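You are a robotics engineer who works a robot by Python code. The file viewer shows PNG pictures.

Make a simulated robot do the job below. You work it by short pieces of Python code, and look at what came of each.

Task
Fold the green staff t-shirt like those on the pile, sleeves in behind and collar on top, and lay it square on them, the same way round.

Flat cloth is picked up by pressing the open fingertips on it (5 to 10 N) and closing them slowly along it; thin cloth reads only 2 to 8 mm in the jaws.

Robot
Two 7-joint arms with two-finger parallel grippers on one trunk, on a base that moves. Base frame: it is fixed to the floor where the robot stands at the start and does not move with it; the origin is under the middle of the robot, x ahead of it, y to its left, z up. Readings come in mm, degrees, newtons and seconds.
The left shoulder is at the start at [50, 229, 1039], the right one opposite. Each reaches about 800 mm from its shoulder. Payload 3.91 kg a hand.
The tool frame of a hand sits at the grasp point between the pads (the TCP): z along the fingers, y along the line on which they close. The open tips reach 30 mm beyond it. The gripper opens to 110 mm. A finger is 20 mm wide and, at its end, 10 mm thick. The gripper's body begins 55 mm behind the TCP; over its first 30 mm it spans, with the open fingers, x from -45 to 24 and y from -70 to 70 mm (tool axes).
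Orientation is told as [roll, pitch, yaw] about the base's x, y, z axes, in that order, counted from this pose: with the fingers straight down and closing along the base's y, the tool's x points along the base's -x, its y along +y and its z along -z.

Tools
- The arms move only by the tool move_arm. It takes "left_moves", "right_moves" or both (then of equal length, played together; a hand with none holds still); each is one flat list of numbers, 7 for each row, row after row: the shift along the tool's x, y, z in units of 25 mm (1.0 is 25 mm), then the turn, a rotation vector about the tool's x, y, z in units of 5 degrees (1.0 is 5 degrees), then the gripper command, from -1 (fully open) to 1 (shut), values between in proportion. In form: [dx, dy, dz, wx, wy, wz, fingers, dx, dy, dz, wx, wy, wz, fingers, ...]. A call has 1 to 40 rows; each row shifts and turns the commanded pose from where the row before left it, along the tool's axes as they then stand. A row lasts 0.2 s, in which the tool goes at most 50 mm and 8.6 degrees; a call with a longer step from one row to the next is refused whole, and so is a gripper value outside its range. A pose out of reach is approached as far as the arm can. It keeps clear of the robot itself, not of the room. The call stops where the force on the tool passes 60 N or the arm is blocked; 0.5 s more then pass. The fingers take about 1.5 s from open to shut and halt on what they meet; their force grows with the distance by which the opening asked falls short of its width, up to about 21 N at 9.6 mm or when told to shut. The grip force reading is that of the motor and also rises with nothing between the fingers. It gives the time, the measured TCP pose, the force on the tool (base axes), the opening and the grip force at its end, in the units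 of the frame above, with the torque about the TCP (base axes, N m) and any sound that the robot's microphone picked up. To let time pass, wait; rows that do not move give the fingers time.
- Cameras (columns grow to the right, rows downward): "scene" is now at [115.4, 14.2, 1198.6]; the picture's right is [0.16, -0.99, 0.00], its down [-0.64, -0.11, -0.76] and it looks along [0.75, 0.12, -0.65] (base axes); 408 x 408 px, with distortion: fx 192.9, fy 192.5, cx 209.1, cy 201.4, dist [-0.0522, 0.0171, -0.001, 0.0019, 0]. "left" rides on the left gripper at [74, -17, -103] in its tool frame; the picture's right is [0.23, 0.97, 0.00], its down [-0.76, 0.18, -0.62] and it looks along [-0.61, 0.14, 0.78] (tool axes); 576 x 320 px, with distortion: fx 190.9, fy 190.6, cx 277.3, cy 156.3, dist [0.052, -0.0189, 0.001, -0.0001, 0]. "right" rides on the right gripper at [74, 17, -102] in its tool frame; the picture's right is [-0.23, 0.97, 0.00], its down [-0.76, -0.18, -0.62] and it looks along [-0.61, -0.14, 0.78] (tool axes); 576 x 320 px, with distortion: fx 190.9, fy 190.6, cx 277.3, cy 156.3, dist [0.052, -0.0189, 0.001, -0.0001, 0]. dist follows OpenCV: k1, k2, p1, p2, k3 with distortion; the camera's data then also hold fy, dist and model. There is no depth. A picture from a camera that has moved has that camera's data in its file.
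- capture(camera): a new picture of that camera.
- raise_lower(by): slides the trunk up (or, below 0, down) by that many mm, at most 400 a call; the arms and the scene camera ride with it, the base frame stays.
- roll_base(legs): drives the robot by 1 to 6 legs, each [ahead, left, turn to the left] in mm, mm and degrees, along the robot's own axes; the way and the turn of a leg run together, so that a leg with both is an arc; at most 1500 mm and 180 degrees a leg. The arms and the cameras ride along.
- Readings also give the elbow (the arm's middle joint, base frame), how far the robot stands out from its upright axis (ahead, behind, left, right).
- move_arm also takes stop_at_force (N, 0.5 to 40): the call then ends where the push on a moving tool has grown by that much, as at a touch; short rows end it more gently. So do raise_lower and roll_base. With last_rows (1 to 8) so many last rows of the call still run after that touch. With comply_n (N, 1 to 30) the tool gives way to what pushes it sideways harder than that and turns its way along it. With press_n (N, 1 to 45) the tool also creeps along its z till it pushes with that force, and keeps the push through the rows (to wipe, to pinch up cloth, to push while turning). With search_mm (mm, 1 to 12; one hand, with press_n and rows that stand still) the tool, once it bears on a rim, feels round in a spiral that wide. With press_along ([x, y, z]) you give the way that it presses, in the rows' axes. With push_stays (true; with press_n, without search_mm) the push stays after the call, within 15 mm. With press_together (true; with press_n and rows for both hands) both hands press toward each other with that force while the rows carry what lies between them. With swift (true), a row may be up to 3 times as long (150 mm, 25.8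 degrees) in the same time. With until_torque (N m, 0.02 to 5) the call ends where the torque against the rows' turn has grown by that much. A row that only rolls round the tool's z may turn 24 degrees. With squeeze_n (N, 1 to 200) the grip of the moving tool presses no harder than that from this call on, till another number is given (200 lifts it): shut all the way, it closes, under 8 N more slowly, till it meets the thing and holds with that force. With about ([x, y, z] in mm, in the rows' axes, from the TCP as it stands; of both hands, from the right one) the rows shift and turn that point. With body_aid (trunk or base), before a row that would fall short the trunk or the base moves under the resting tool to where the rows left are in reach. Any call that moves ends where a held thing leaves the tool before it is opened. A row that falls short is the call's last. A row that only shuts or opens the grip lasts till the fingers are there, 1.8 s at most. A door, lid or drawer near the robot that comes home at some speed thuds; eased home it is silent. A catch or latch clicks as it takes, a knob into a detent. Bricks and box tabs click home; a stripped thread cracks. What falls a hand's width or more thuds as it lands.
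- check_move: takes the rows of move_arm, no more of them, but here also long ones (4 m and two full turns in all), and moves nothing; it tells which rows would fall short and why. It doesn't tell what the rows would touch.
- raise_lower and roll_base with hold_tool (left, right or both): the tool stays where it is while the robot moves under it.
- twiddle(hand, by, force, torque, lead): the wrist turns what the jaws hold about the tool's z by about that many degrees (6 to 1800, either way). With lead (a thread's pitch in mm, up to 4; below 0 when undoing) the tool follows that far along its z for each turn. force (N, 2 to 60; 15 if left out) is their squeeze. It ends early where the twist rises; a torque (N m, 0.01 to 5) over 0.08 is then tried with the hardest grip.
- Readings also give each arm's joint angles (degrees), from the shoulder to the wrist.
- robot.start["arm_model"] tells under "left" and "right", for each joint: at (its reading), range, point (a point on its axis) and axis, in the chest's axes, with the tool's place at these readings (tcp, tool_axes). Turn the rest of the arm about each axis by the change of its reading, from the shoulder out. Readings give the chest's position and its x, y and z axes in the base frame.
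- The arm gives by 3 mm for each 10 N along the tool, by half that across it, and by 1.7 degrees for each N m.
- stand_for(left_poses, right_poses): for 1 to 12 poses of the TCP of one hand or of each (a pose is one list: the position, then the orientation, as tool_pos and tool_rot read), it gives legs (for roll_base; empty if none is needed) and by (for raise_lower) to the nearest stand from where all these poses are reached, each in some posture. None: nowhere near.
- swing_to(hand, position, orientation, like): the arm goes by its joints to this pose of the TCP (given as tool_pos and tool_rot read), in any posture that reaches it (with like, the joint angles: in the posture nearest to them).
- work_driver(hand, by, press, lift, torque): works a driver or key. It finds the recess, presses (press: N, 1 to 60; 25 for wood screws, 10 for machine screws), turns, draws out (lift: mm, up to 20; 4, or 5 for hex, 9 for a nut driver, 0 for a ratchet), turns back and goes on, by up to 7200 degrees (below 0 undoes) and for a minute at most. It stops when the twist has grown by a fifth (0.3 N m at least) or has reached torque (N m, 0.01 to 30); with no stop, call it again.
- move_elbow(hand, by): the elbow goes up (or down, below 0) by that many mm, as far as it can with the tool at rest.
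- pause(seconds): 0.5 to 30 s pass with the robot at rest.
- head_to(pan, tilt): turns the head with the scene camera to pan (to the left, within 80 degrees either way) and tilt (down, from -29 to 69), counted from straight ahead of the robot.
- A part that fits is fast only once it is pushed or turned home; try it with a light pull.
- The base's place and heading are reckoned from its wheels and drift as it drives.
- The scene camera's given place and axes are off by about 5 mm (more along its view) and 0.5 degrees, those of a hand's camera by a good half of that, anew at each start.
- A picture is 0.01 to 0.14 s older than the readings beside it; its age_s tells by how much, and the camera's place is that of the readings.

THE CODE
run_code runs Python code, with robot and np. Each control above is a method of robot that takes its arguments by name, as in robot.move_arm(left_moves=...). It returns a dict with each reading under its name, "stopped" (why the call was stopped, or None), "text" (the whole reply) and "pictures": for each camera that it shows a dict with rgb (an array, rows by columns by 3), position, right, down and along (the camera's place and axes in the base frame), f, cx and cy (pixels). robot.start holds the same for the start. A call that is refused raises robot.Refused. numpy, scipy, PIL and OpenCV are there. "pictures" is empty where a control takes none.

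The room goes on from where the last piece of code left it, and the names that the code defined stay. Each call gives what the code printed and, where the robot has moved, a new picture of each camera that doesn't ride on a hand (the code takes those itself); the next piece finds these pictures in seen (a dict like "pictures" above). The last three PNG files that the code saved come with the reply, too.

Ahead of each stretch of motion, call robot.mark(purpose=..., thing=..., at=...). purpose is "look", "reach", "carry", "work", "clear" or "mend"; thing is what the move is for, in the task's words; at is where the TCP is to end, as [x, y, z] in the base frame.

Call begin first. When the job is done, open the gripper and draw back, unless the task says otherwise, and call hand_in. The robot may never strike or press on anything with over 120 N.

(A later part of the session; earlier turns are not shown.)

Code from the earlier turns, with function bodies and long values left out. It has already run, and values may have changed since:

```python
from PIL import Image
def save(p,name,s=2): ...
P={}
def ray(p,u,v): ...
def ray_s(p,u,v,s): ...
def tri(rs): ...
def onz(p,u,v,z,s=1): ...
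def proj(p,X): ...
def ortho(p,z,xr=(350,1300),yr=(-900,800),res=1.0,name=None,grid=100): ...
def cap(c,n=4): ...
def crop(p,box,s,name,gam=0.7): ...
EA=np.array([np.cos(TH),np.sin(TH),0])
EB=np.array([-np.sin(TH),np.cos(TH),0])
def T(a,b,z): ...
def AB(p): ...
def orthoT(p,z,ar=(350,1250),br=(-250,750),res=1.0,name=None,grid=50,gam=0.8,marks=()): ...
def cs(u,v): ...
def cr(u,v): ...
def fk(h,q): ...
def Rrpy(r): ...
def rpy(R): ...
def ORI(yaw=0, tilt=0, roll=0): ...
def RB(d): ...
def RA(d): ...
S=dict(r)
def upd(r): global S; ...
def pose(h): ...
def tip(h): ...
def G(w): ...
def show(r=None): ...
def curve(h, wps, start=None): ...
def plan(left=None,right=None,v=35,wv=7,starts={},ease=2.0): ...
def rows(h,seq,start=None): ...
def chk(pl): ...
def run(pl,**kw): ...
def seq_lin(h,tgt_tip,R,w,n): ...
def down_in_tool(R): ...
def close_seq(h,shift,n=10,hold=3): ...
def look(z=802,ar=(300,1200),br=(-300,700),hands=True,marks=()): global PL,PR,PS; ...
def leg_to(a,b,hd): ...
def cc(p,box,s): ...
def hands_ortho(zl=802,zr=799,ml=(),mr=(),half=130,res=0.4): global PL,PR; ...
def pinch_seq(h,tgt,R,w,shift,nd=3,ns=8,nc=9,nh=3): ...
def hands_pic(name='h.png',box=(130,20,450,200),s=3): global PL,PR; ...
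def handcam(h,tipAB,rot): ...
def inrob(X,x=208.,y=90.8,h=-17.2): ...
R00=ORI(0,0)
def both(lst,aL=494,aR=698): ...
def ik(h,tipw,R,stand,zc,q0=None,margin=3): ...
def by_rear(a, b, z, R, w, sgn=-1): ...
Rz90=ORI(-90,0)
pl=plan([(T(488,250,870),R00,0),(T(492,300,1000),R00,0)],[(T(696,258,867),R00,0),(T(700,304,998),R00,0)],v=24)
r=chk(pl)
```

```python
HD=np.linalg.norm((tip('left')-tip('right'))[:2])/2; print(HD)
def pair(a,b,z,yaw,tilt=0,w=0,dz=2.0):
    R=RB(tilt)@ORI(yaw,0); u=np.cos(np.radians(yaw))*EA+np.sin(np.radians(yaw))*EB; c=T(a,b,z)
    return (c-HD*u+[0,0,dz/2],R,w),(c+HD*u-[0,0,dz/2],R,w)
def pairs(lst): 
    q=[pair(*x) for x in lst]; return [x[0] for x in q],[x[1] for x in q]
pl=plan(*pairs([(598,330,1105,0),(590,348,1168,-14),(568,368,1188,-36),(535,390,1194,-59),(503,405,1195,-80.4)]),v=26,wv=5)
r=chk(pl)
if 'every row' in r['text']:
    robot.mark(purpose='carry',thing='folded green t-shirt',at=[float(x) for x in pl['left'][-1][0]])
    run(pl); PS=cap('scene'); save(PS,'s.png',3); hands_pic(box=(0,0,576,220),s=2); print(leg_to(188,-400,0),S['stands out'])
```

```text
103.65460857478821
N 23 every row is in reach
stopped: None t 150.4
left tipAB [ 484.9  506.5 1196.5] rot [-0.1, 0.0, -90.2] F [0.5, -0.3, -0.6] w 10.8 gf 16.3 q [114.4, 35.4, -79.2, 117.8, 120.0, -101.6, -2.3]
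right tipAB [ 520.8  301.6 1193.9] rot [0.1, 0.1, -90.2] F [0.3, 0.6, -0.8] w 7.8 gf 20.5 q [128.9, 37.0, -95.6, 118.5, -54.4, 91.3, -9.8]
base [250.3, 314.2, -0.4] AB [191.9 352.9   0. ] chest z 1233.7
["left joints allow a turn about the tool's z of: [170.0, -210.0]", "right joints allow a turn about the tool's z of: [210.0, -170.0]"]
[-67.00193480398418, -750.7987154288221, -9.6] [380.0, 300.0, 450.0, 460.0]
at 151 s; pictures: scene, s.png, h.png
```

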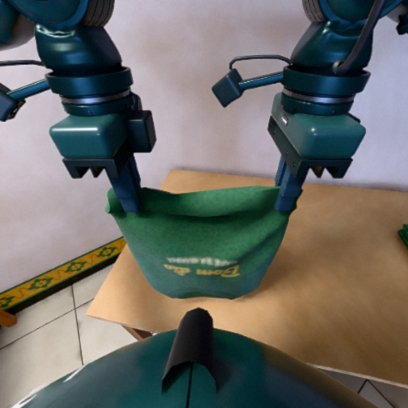

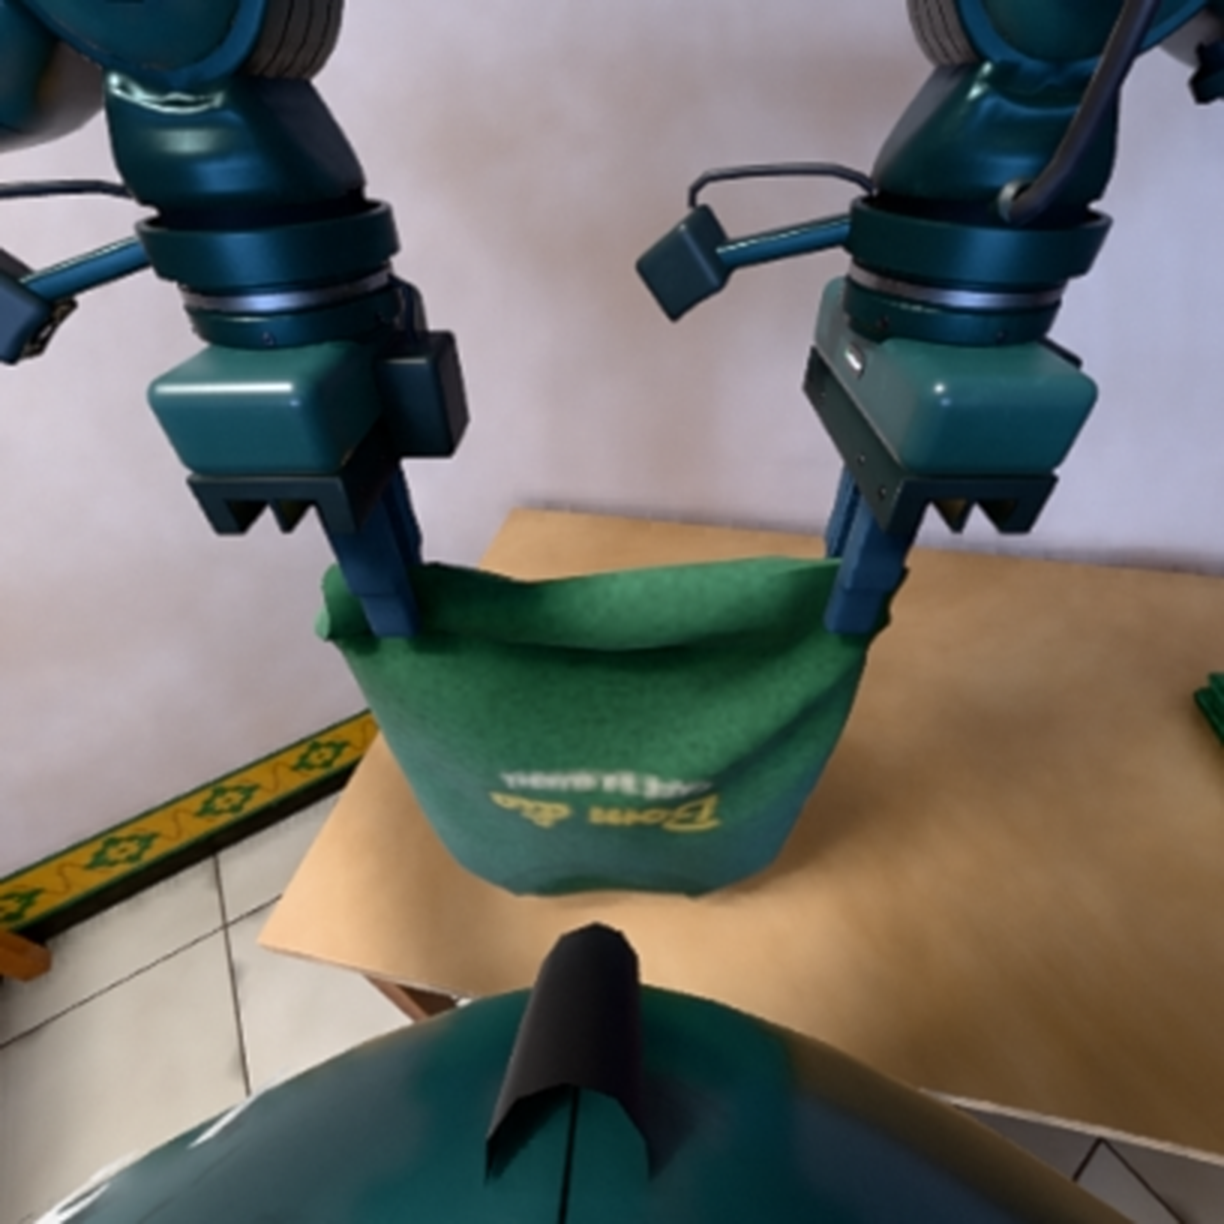

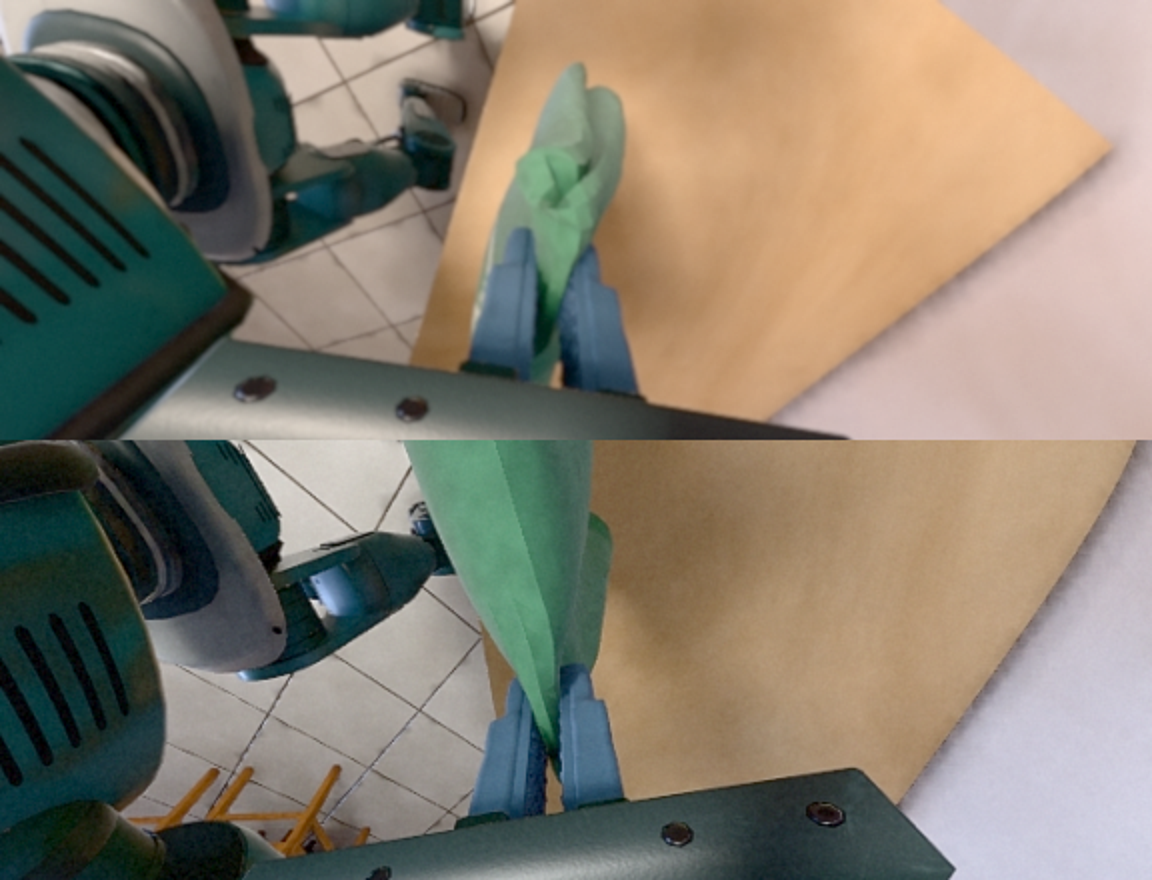

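```python
robot.mark(purpose='carry',thing='folded green t-shirt',at=[float(x) for x in T(518,-298,1225)])
r=robot.roll_base(legs=[leg_to(203,-402,0)]); show(r)
PS=cap('scene',4); PL=cap('left',4); PR=cap('right',4)
save(PS,'s.png',3)
A=orthoT(PL,848,ar=(400,980),br=(-680,-130),res=0.8); B=orthoT(PR,846,ar=(400,980),br=(-680,-130),res=0.8)
I=Image.new('RGB',(A.width*2+10,A.height)); I.paste(A,(0,0)); I.paste(B,(A.width+10,0)); I.save('o2.png')
hands_pic(box=(0,0,576,220),s=2)
```

```text
stopped: None t 158.4
left tipAB [ 511.7 -298.7 1196.1] rot [-0.1, 0.0, -99.3] F [0.0, -0.2, -0.4] w 10.5 gf 15.8 q [114.4, 35.3, -79.2, 117.7, 119.9, -101.6, -2.3]
right tipAB [ 513.6 -506.4 1193.9] rot [0.1, 0.1, -99.3] F [0.3, 0.3, -0.6] w 7.8 gf 20.1 q [128.9, 37.0, -95.6, 118.6, -54.4, 91.3, -9.8]
base [119.4, -431.7, -9.5] AB [ 192.5 -404.4    0. ] chest z 1233.8
at 160 s; pictures: scene, s.png, o2.png, h.png
```

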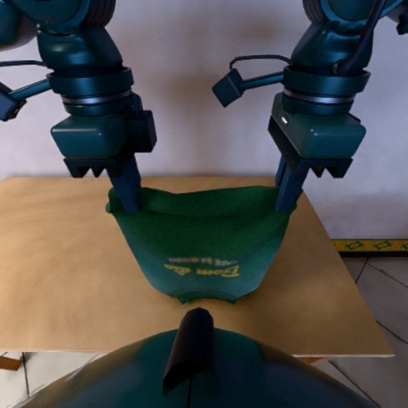

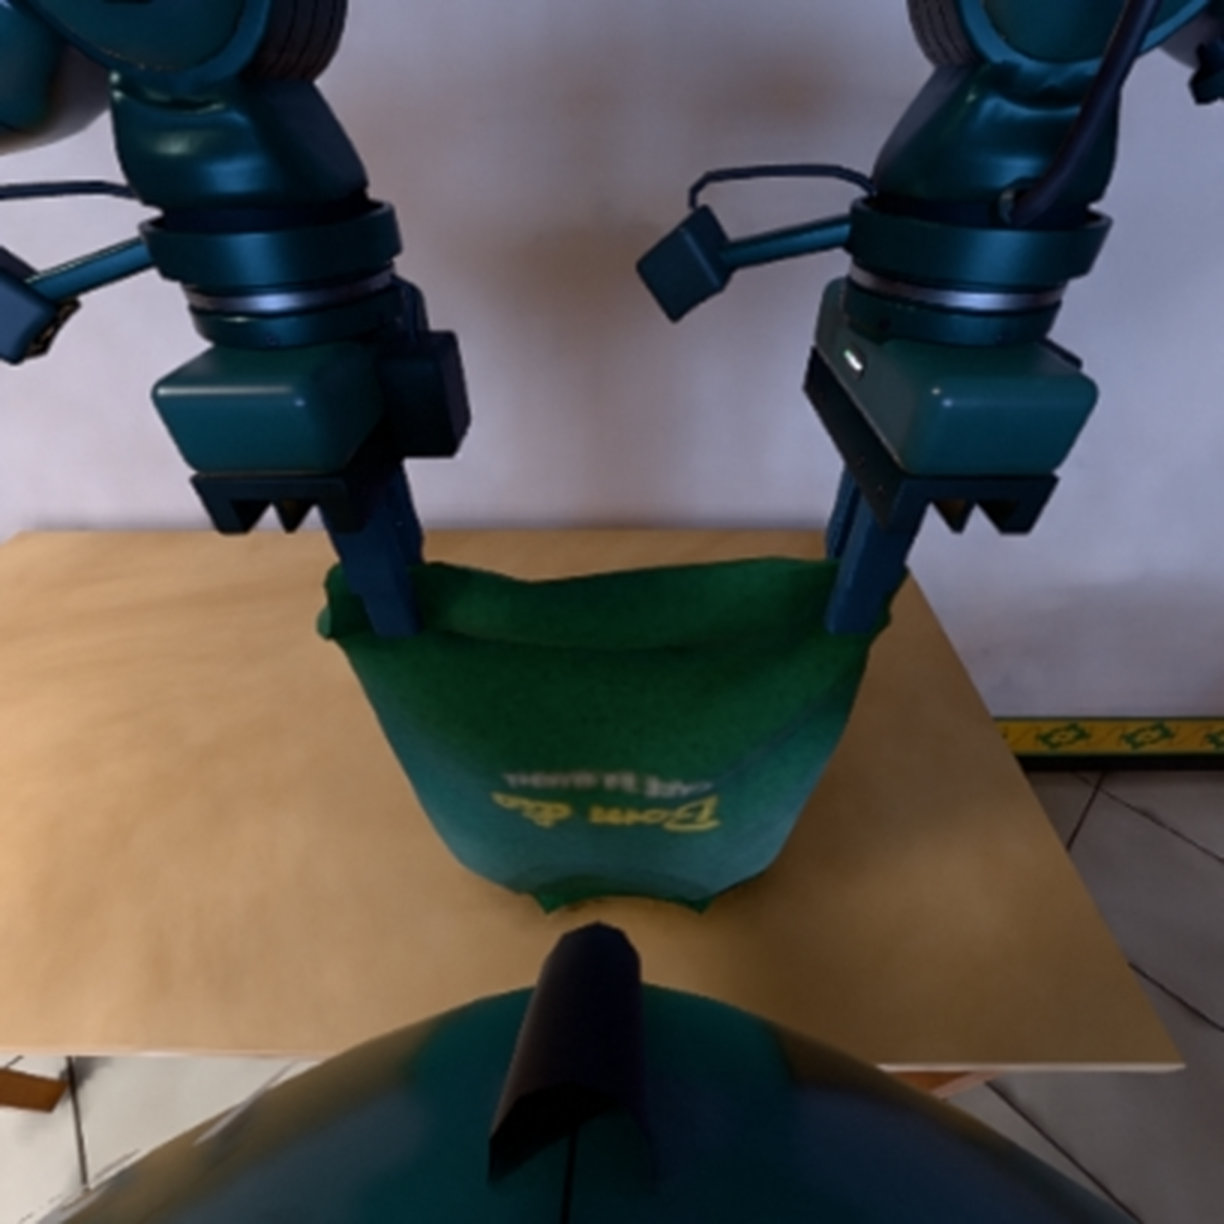

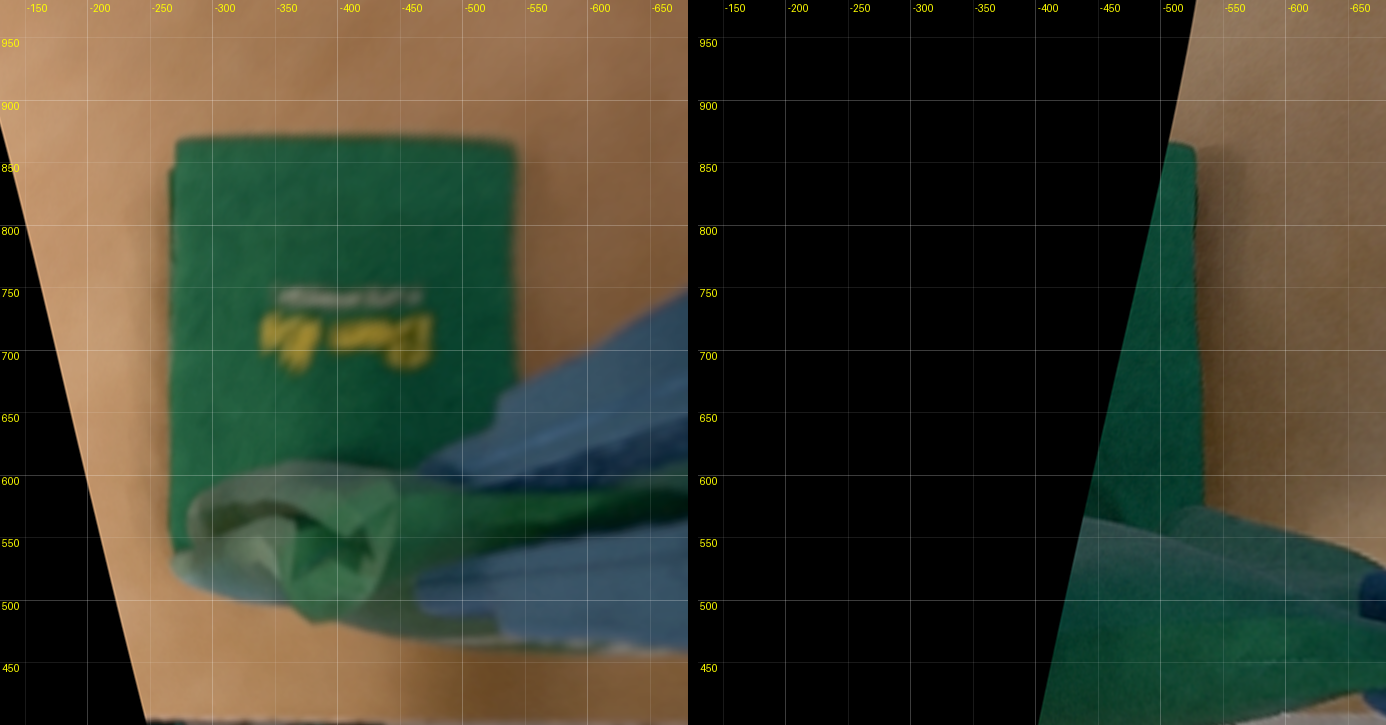

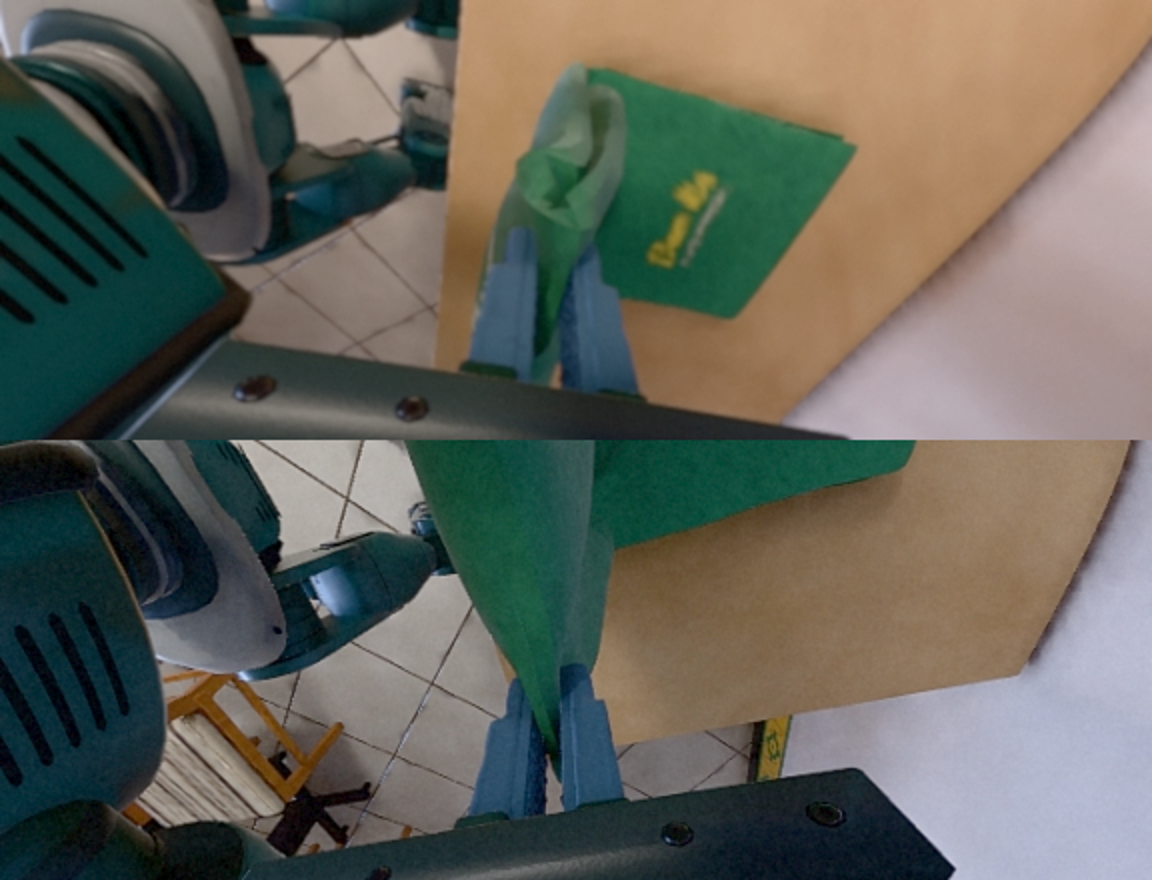

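```python
P['pileL']=PL
BC=-402
pl=plan(*pairs([(474,BC,1152,-90,-6),(478,BC,1120,-90,-6),(545,BC,1082,-90,-5),(632,BC,1012,-90,-2),(720,BC,938,-90,0),(785,BC,896,-90,2)]),v=20,wv=5)
r=chk(pl)
if 'every row' in r['text']:
    robot.mark(purpose='carry',thing='folded green t-shirt onto the pile',at=[float(x) for x in pl['left'][-1][0]])
    run(pl)
    look(z=862,ar=(420,960),br=(-680,-130)); orthoT(PS,862,ar=(420,960),br=(-680,-130),res=0.55,name='o.png',gam=0.6)
```

```text
N 26 every row is in reach
stopped: None t 165.3
left tipAB [ 785.  -299.1  896.9] rot [2.0, 0.1, -100.1] F [-0.8, 0.1, -0.1] w 10.5 gf 16.0 q [81.0, 12.7, -97.4, 53.5, 87.1, -75.8, -48.7]
right tipAB [ 784.2 -506.5  894.5] rot [1.9, 0.2, -100.2] F [-1.0, 0.1, -0.6] w 7.8 gf 20.6 q [87.2, 12.8, -111.6, 55.1, -80.3, 68.8, -48.0]
base [119.4, -431.8, -9.5] AB [ 192.6 -404.5    0. ] chest z 1233.9
["left joints allow a turn about the tool's z of: [120.0, -220.0]", "right joints allow a turn about the tool's z of: [220.0, -120.0]"]
at 166 s; pictures: scene, h.png, s.png, o.png
```

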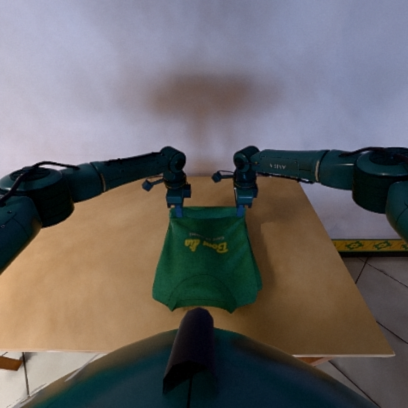

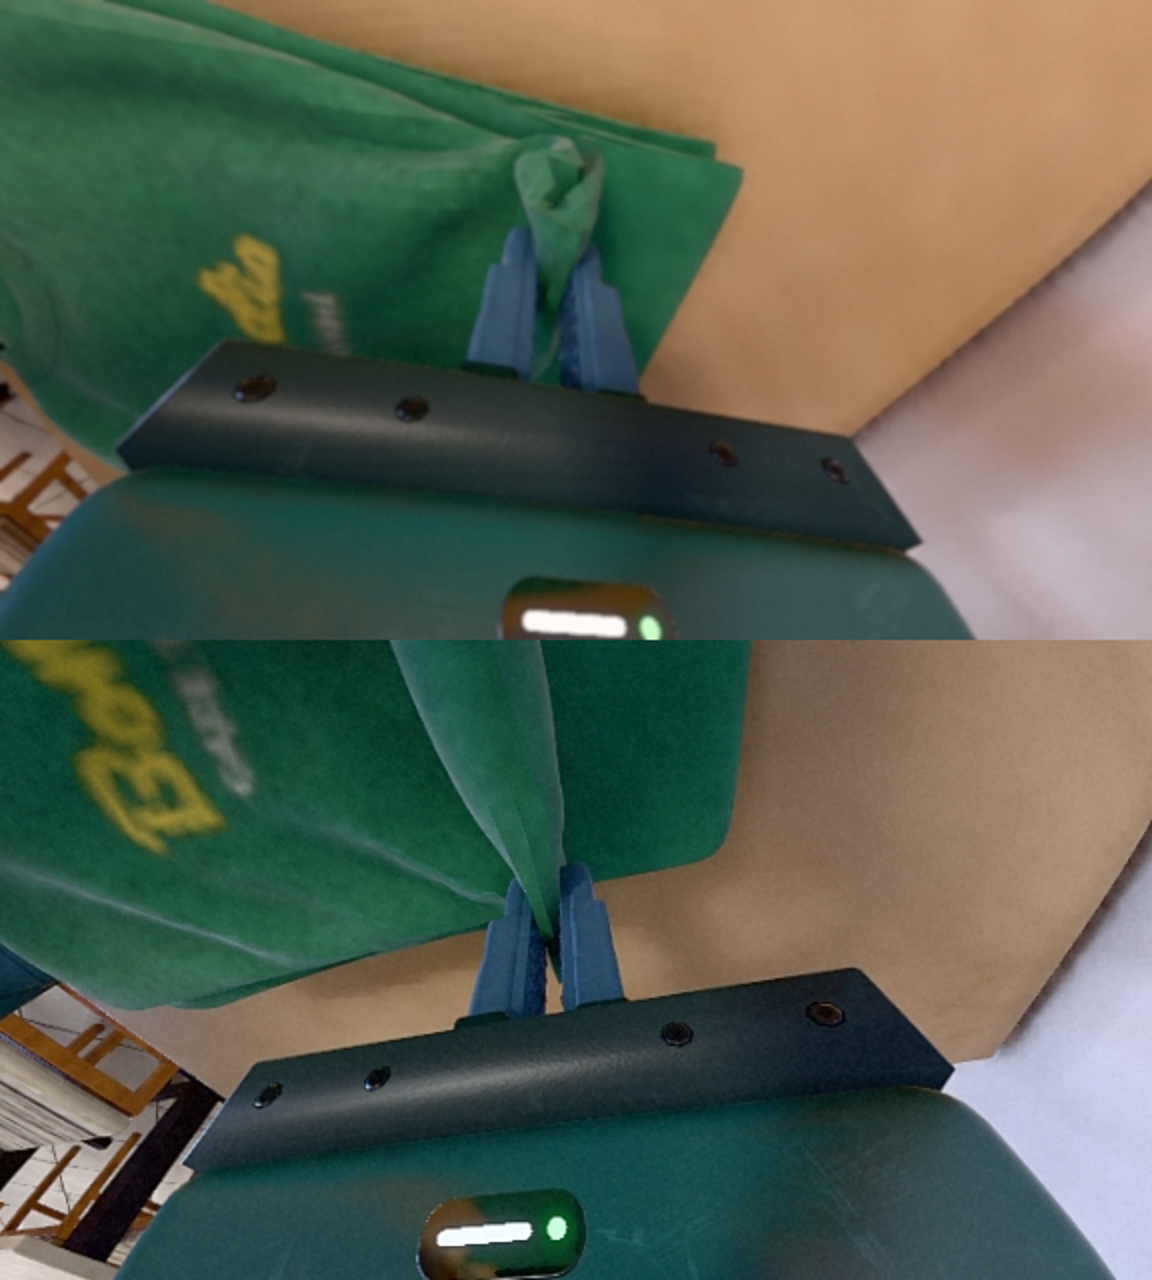

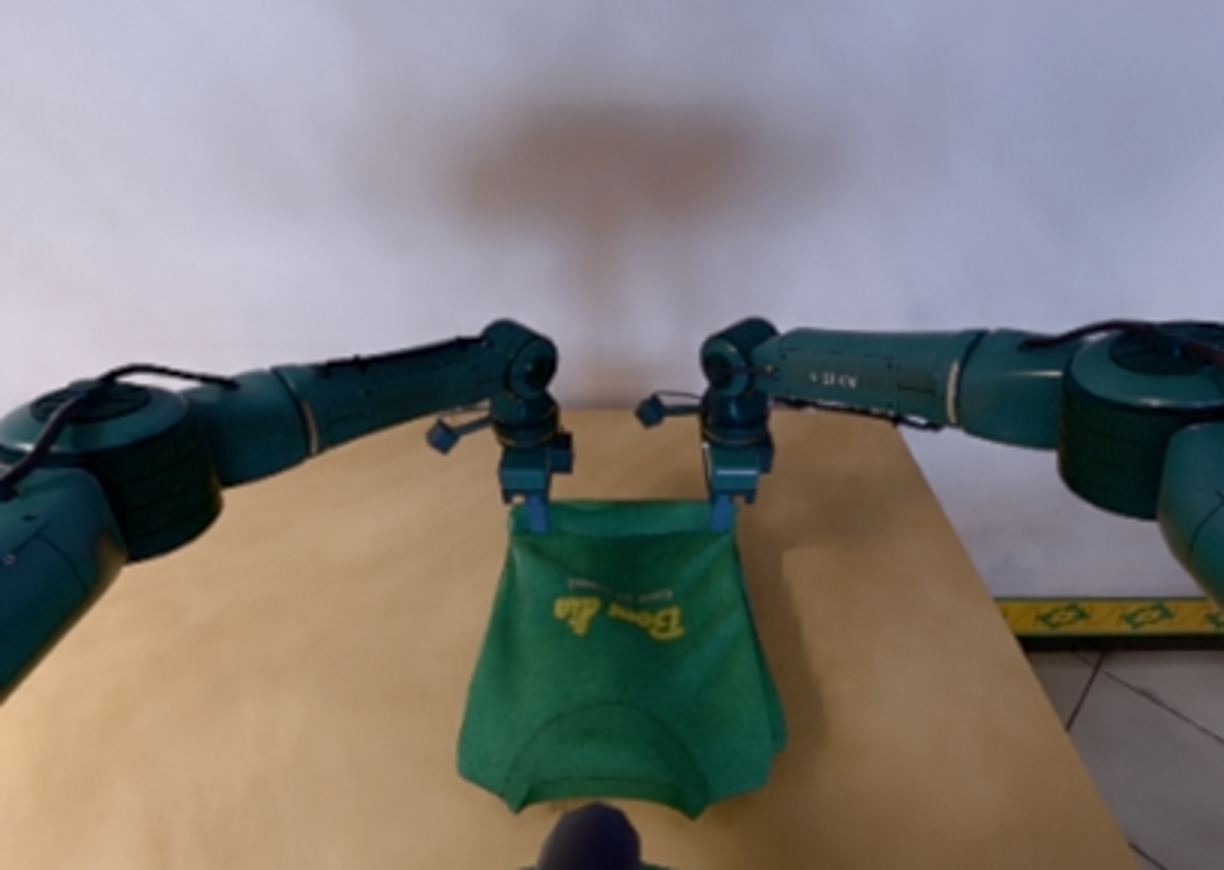

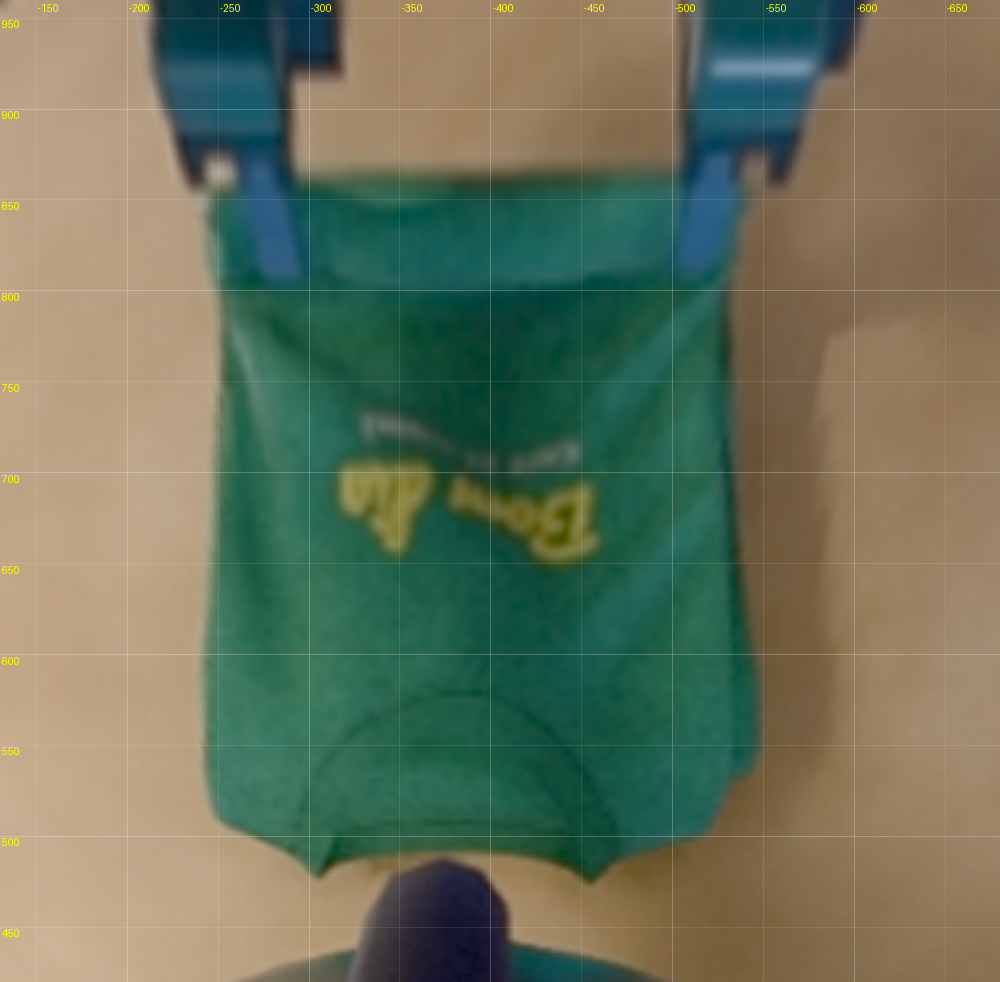

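```python
PL=cap('left',6); PR=cap('right',6); PS=cap('scene',8)
A=orthoT(PL,848,ar=(480,920),br=(-400,-190),res=0.4,gam=0.6); B=orthoT(PR,846,ar=(480,920),br=(-620,-410),res=0.4,gam=0.6)
I=Image.new('RGB',(A.width*2+10,A.height)); I.paste(A,(0,0)); I.paste(B,(A.width+10,0)); I.save('o2.png')
crop(PS,(140,190,275,325),8,'c1.png',0.55)
crop(PR,(0,90,280,210),4,'c2.png',0.55)
```

```text
at 167 s; pictures: o2.png, c1.png, c2.png
```

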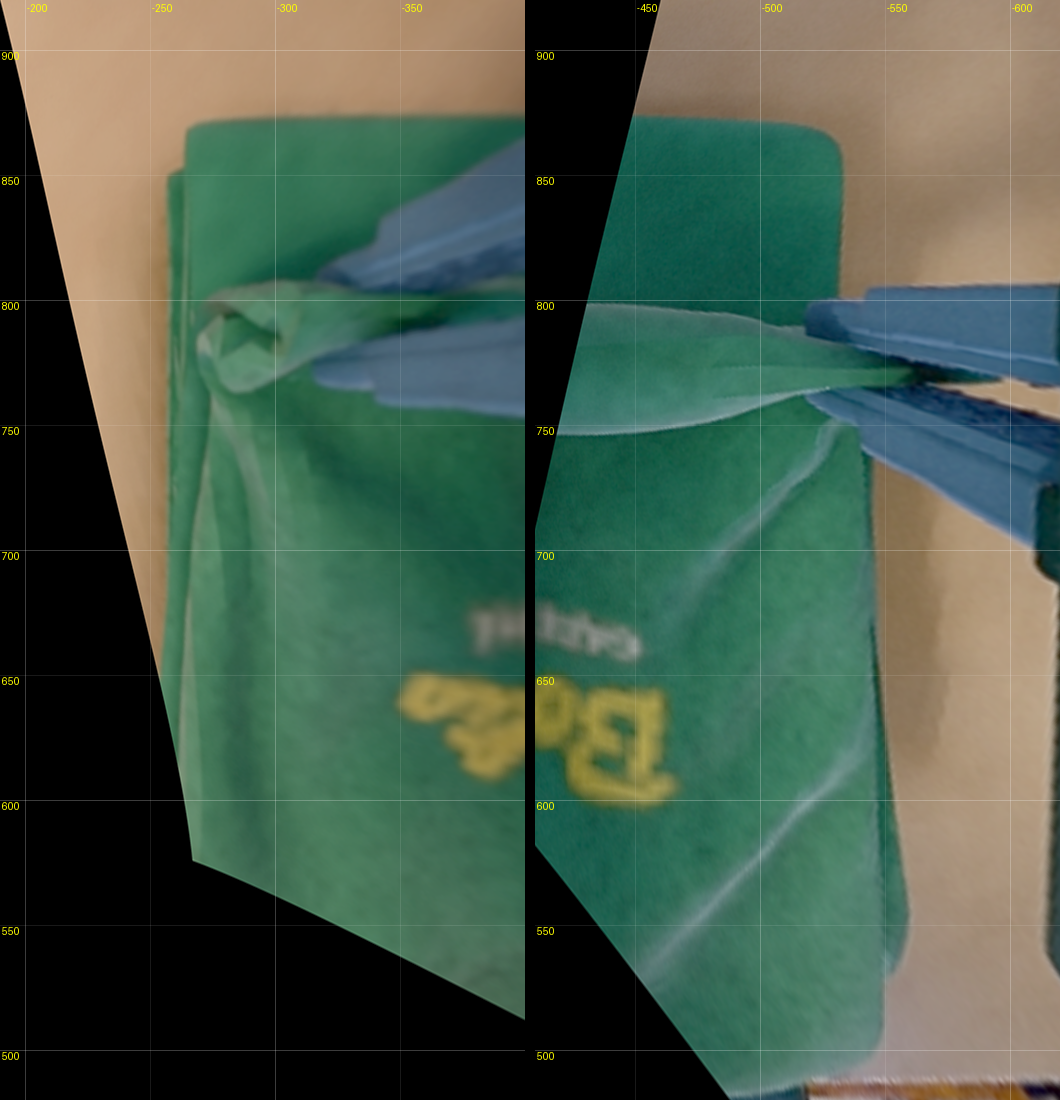

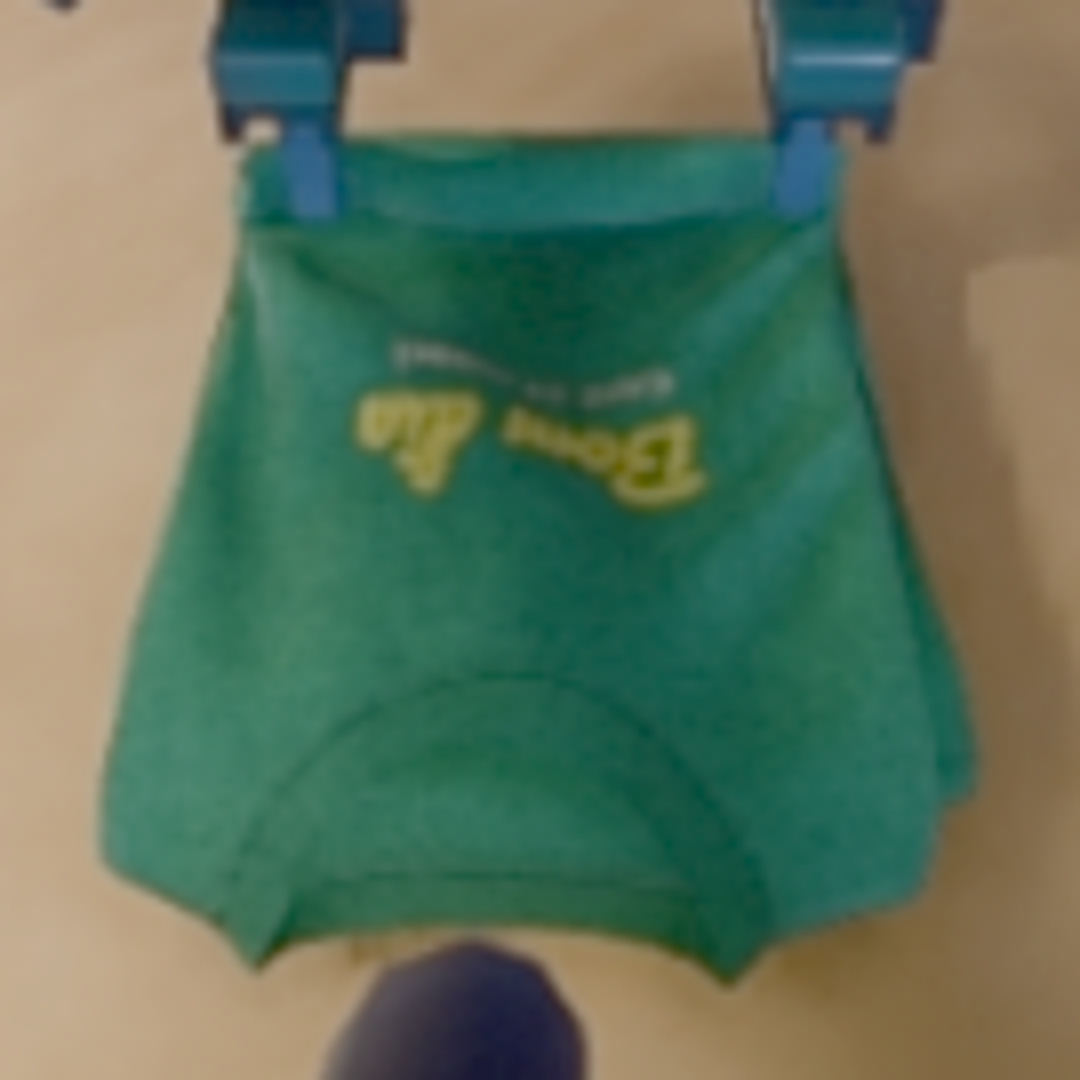

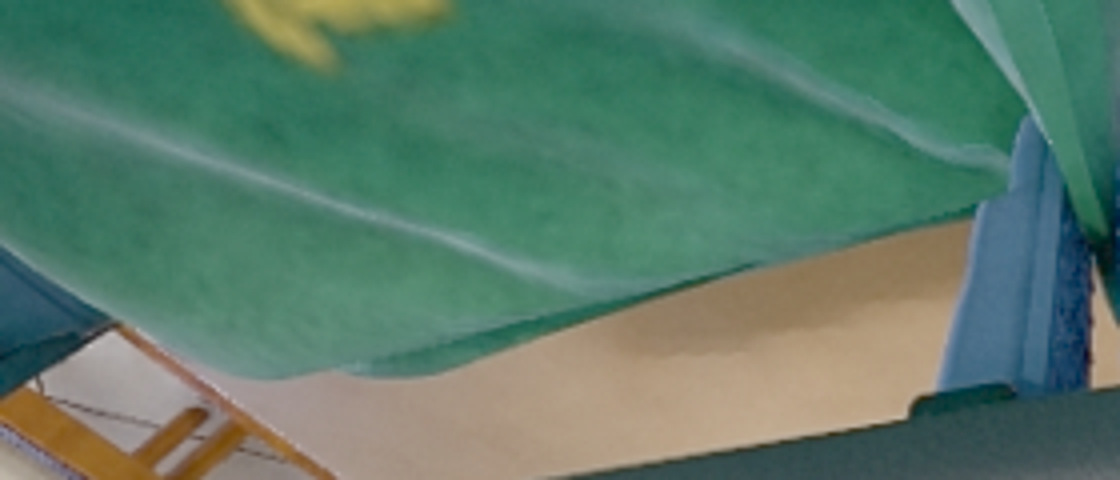

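```python
pl=plan(*pairs([(819,BC+1,882,-90,4)]),v=12,wv=5)
r=chk(pl)
if 'every row' in r['text']:
    robot.mark(purpose='carry',thing='folded green t-shirt onto the pile',at=[float(x) for x in pl['left'][-1][0]])
    run(pl)
    look(z=862,ar=(420,960),br=(-680,-130)); orthoT(PS,862,ar=(420,960),br=(-680,-130),res=0.55,name='o.png',gam=0.6)
```

```text
N 6 every row is in reach
stopped: None t 168.2
left tipAB [ 817.6 -297.4  883.5] rot [4.0, -0.3, -99.7] F [-0.7, 0.1, 0.5] w 10.8 gf 15.9 q [78.8, 6.3, -96.0, 38.3, 86.7, -73.3, -56.8]
right tipAB [ 818.8 -504.2  881.3] rot [4.2, -0.1, -99.8] F [-0.6, 0.1, 0.1] w 7.8 gf 19.6 q [83.3, 5.9, -110.4, 39.1, -80.0, 68.2, -56.5]
base [119.3, -431.8, -9.5] AB [ 192.5 -404.5    0. ] chest z 1233.9
["left joints allow a turn about the tool's z of: [110.0, -230.0]", "right joints allow a turn about the tool's z of: [230.0, -110.0]"]
at 169 s; pictures: scene, h.png, s.png, o.png
```

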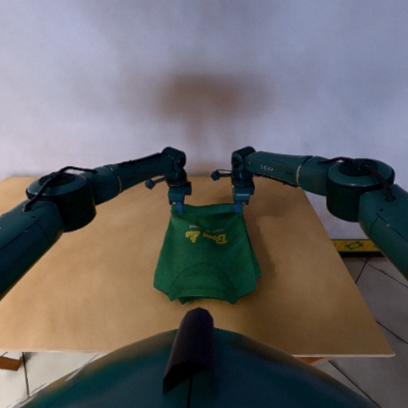

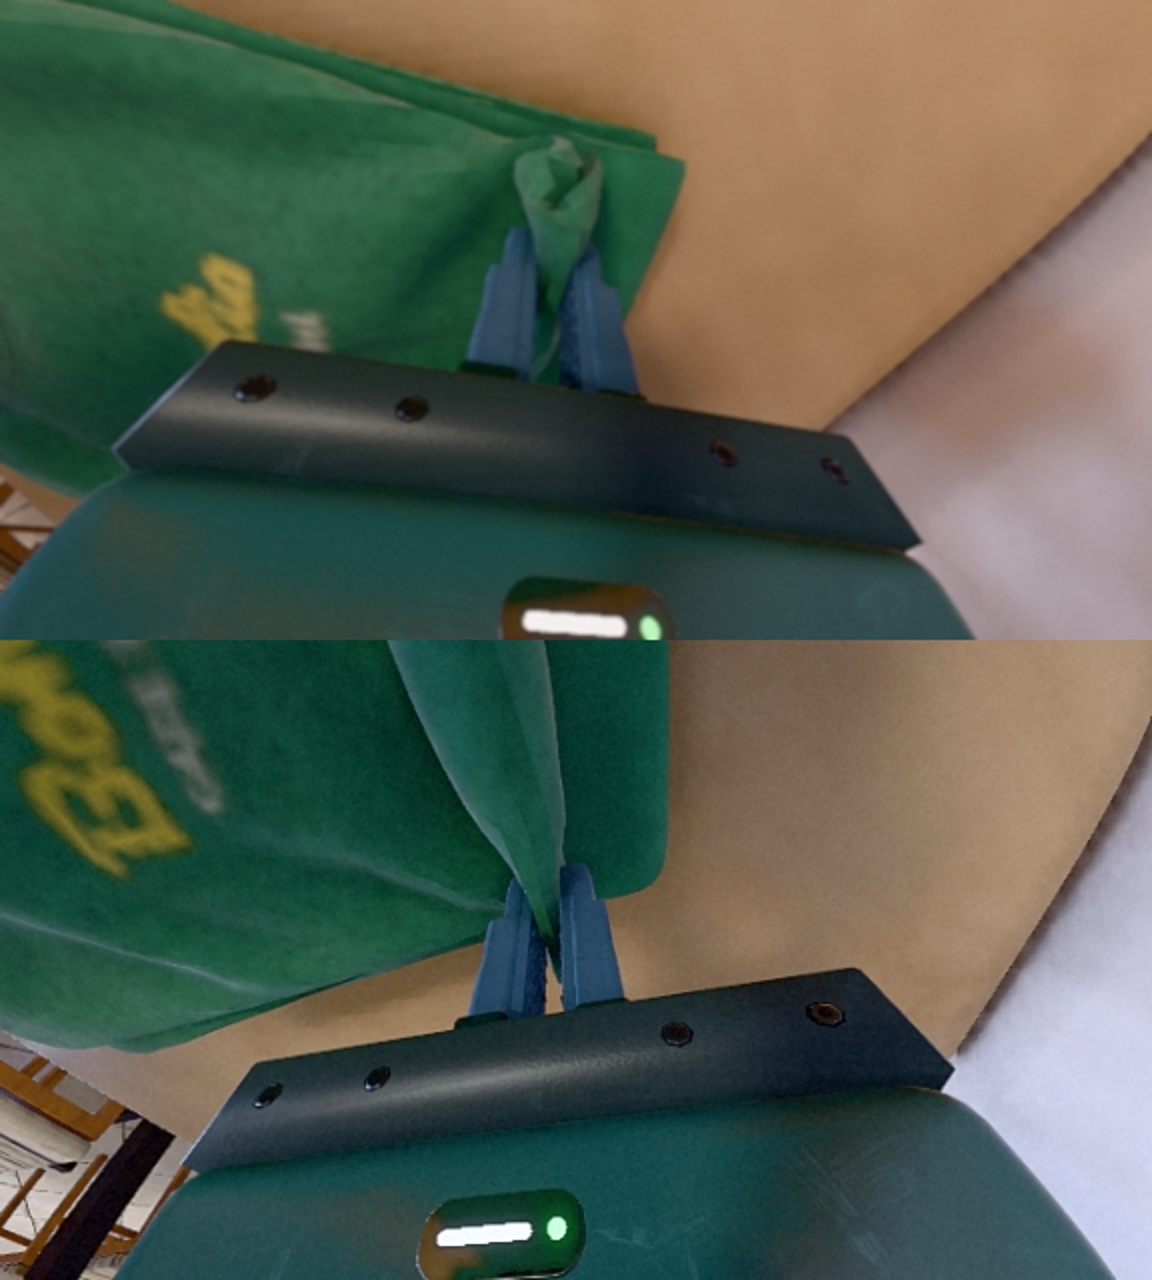

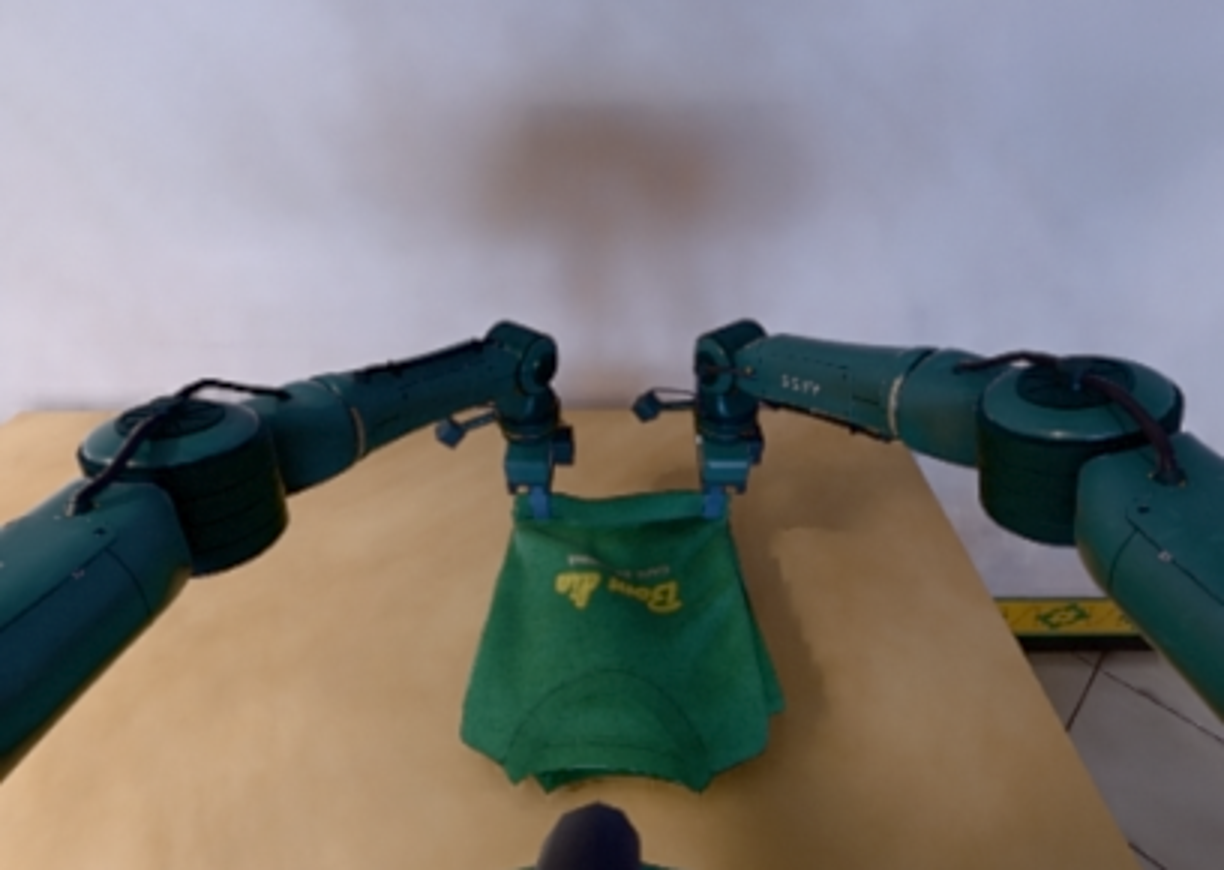

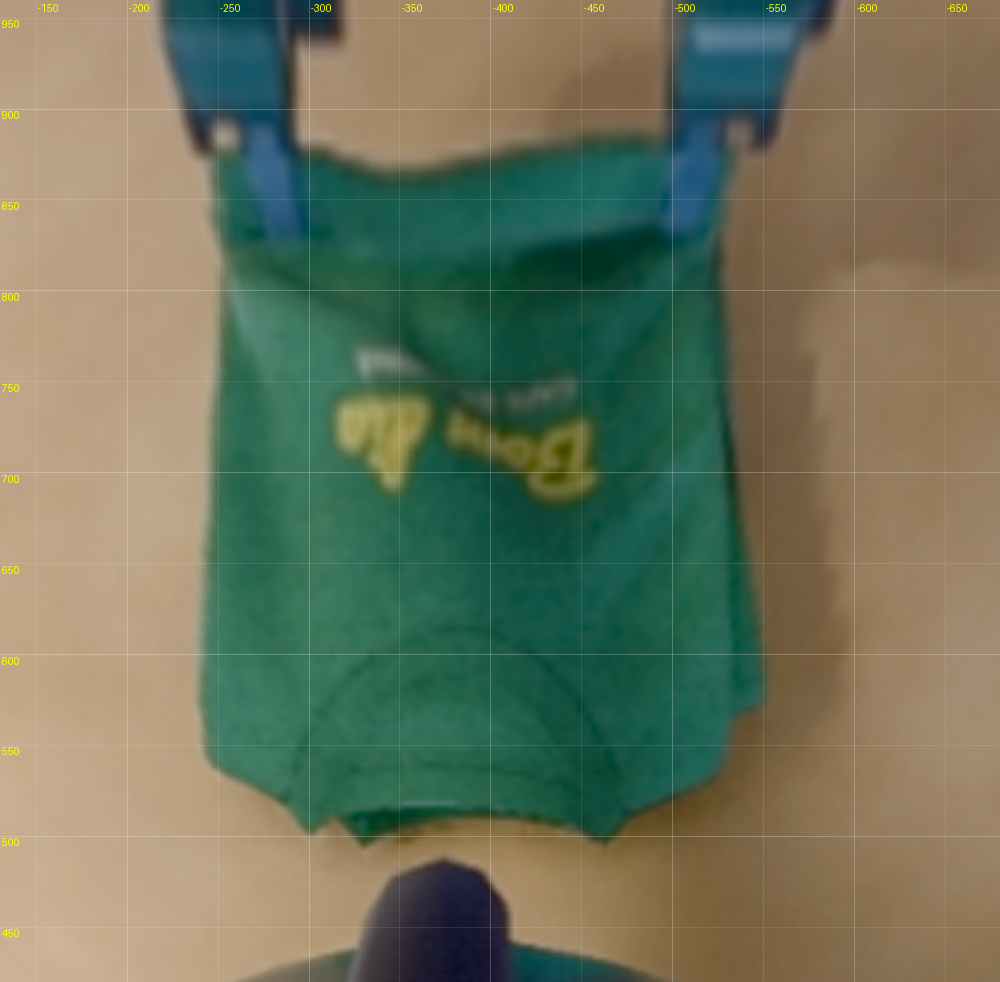

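```python
Lw,Rw=pairs([(830,-408,879,-90,7)])
R12=RB(13)@Rz90
Lw+=[(by_rear(824,-408+HD,874,R12,56),R12,56)]; Rw+=[(by_rear(825,-408-HD,871.5,R12,56),R12,56)]
pl=plan(Lw,Rw,v=10,wv=4)
r=chk(pl)
if 'every row' in r['text']:
    robot.mark(purpose='carry',thing='folded green t-shirt onto the pile',at=[float(x) for x in pl['left'][-1][0]])
    run(pl)
    look(z=862,ar=(420,960),br=(-680,-130)); orthoT(PS,866,ar=(420,960),br=(-680,-130),res=0.55,name='o.png',gam=0.6)
```

```text
N 8 every row is in reach
stopped: None t 174.7
left tipAB [ 852.2 -304.8  880.1] rot [13.0, 0.3, -100.2] F [0.6, 0.1, -0.2] w 56.4 gf 0.1 q [78.1, 4.0, -96.9, 35.4, 81.5, -65.1, -55.9]
right tipAB [ 853.2 -512.3  877.8] rot [12.9, 0.0, -100.2] F [-0.1, 0.3, 0.2] w 55.8 gf 0.1 q [82.8, 6.3, -111.7, 38.5, -84.4, 59.7, -54.9]
base [119.4, -431.8, -9.5] AB [ 192.6 -404.5    0. ] chest z 1233.9
["left joints allow a turn about the tool's z of: [110.0, -230.0]", "right joints allow a turn about the tool's z of: [230.0, -110.0]"]
at 175 s; pictures: scene, h.png, s.png, o.png
```

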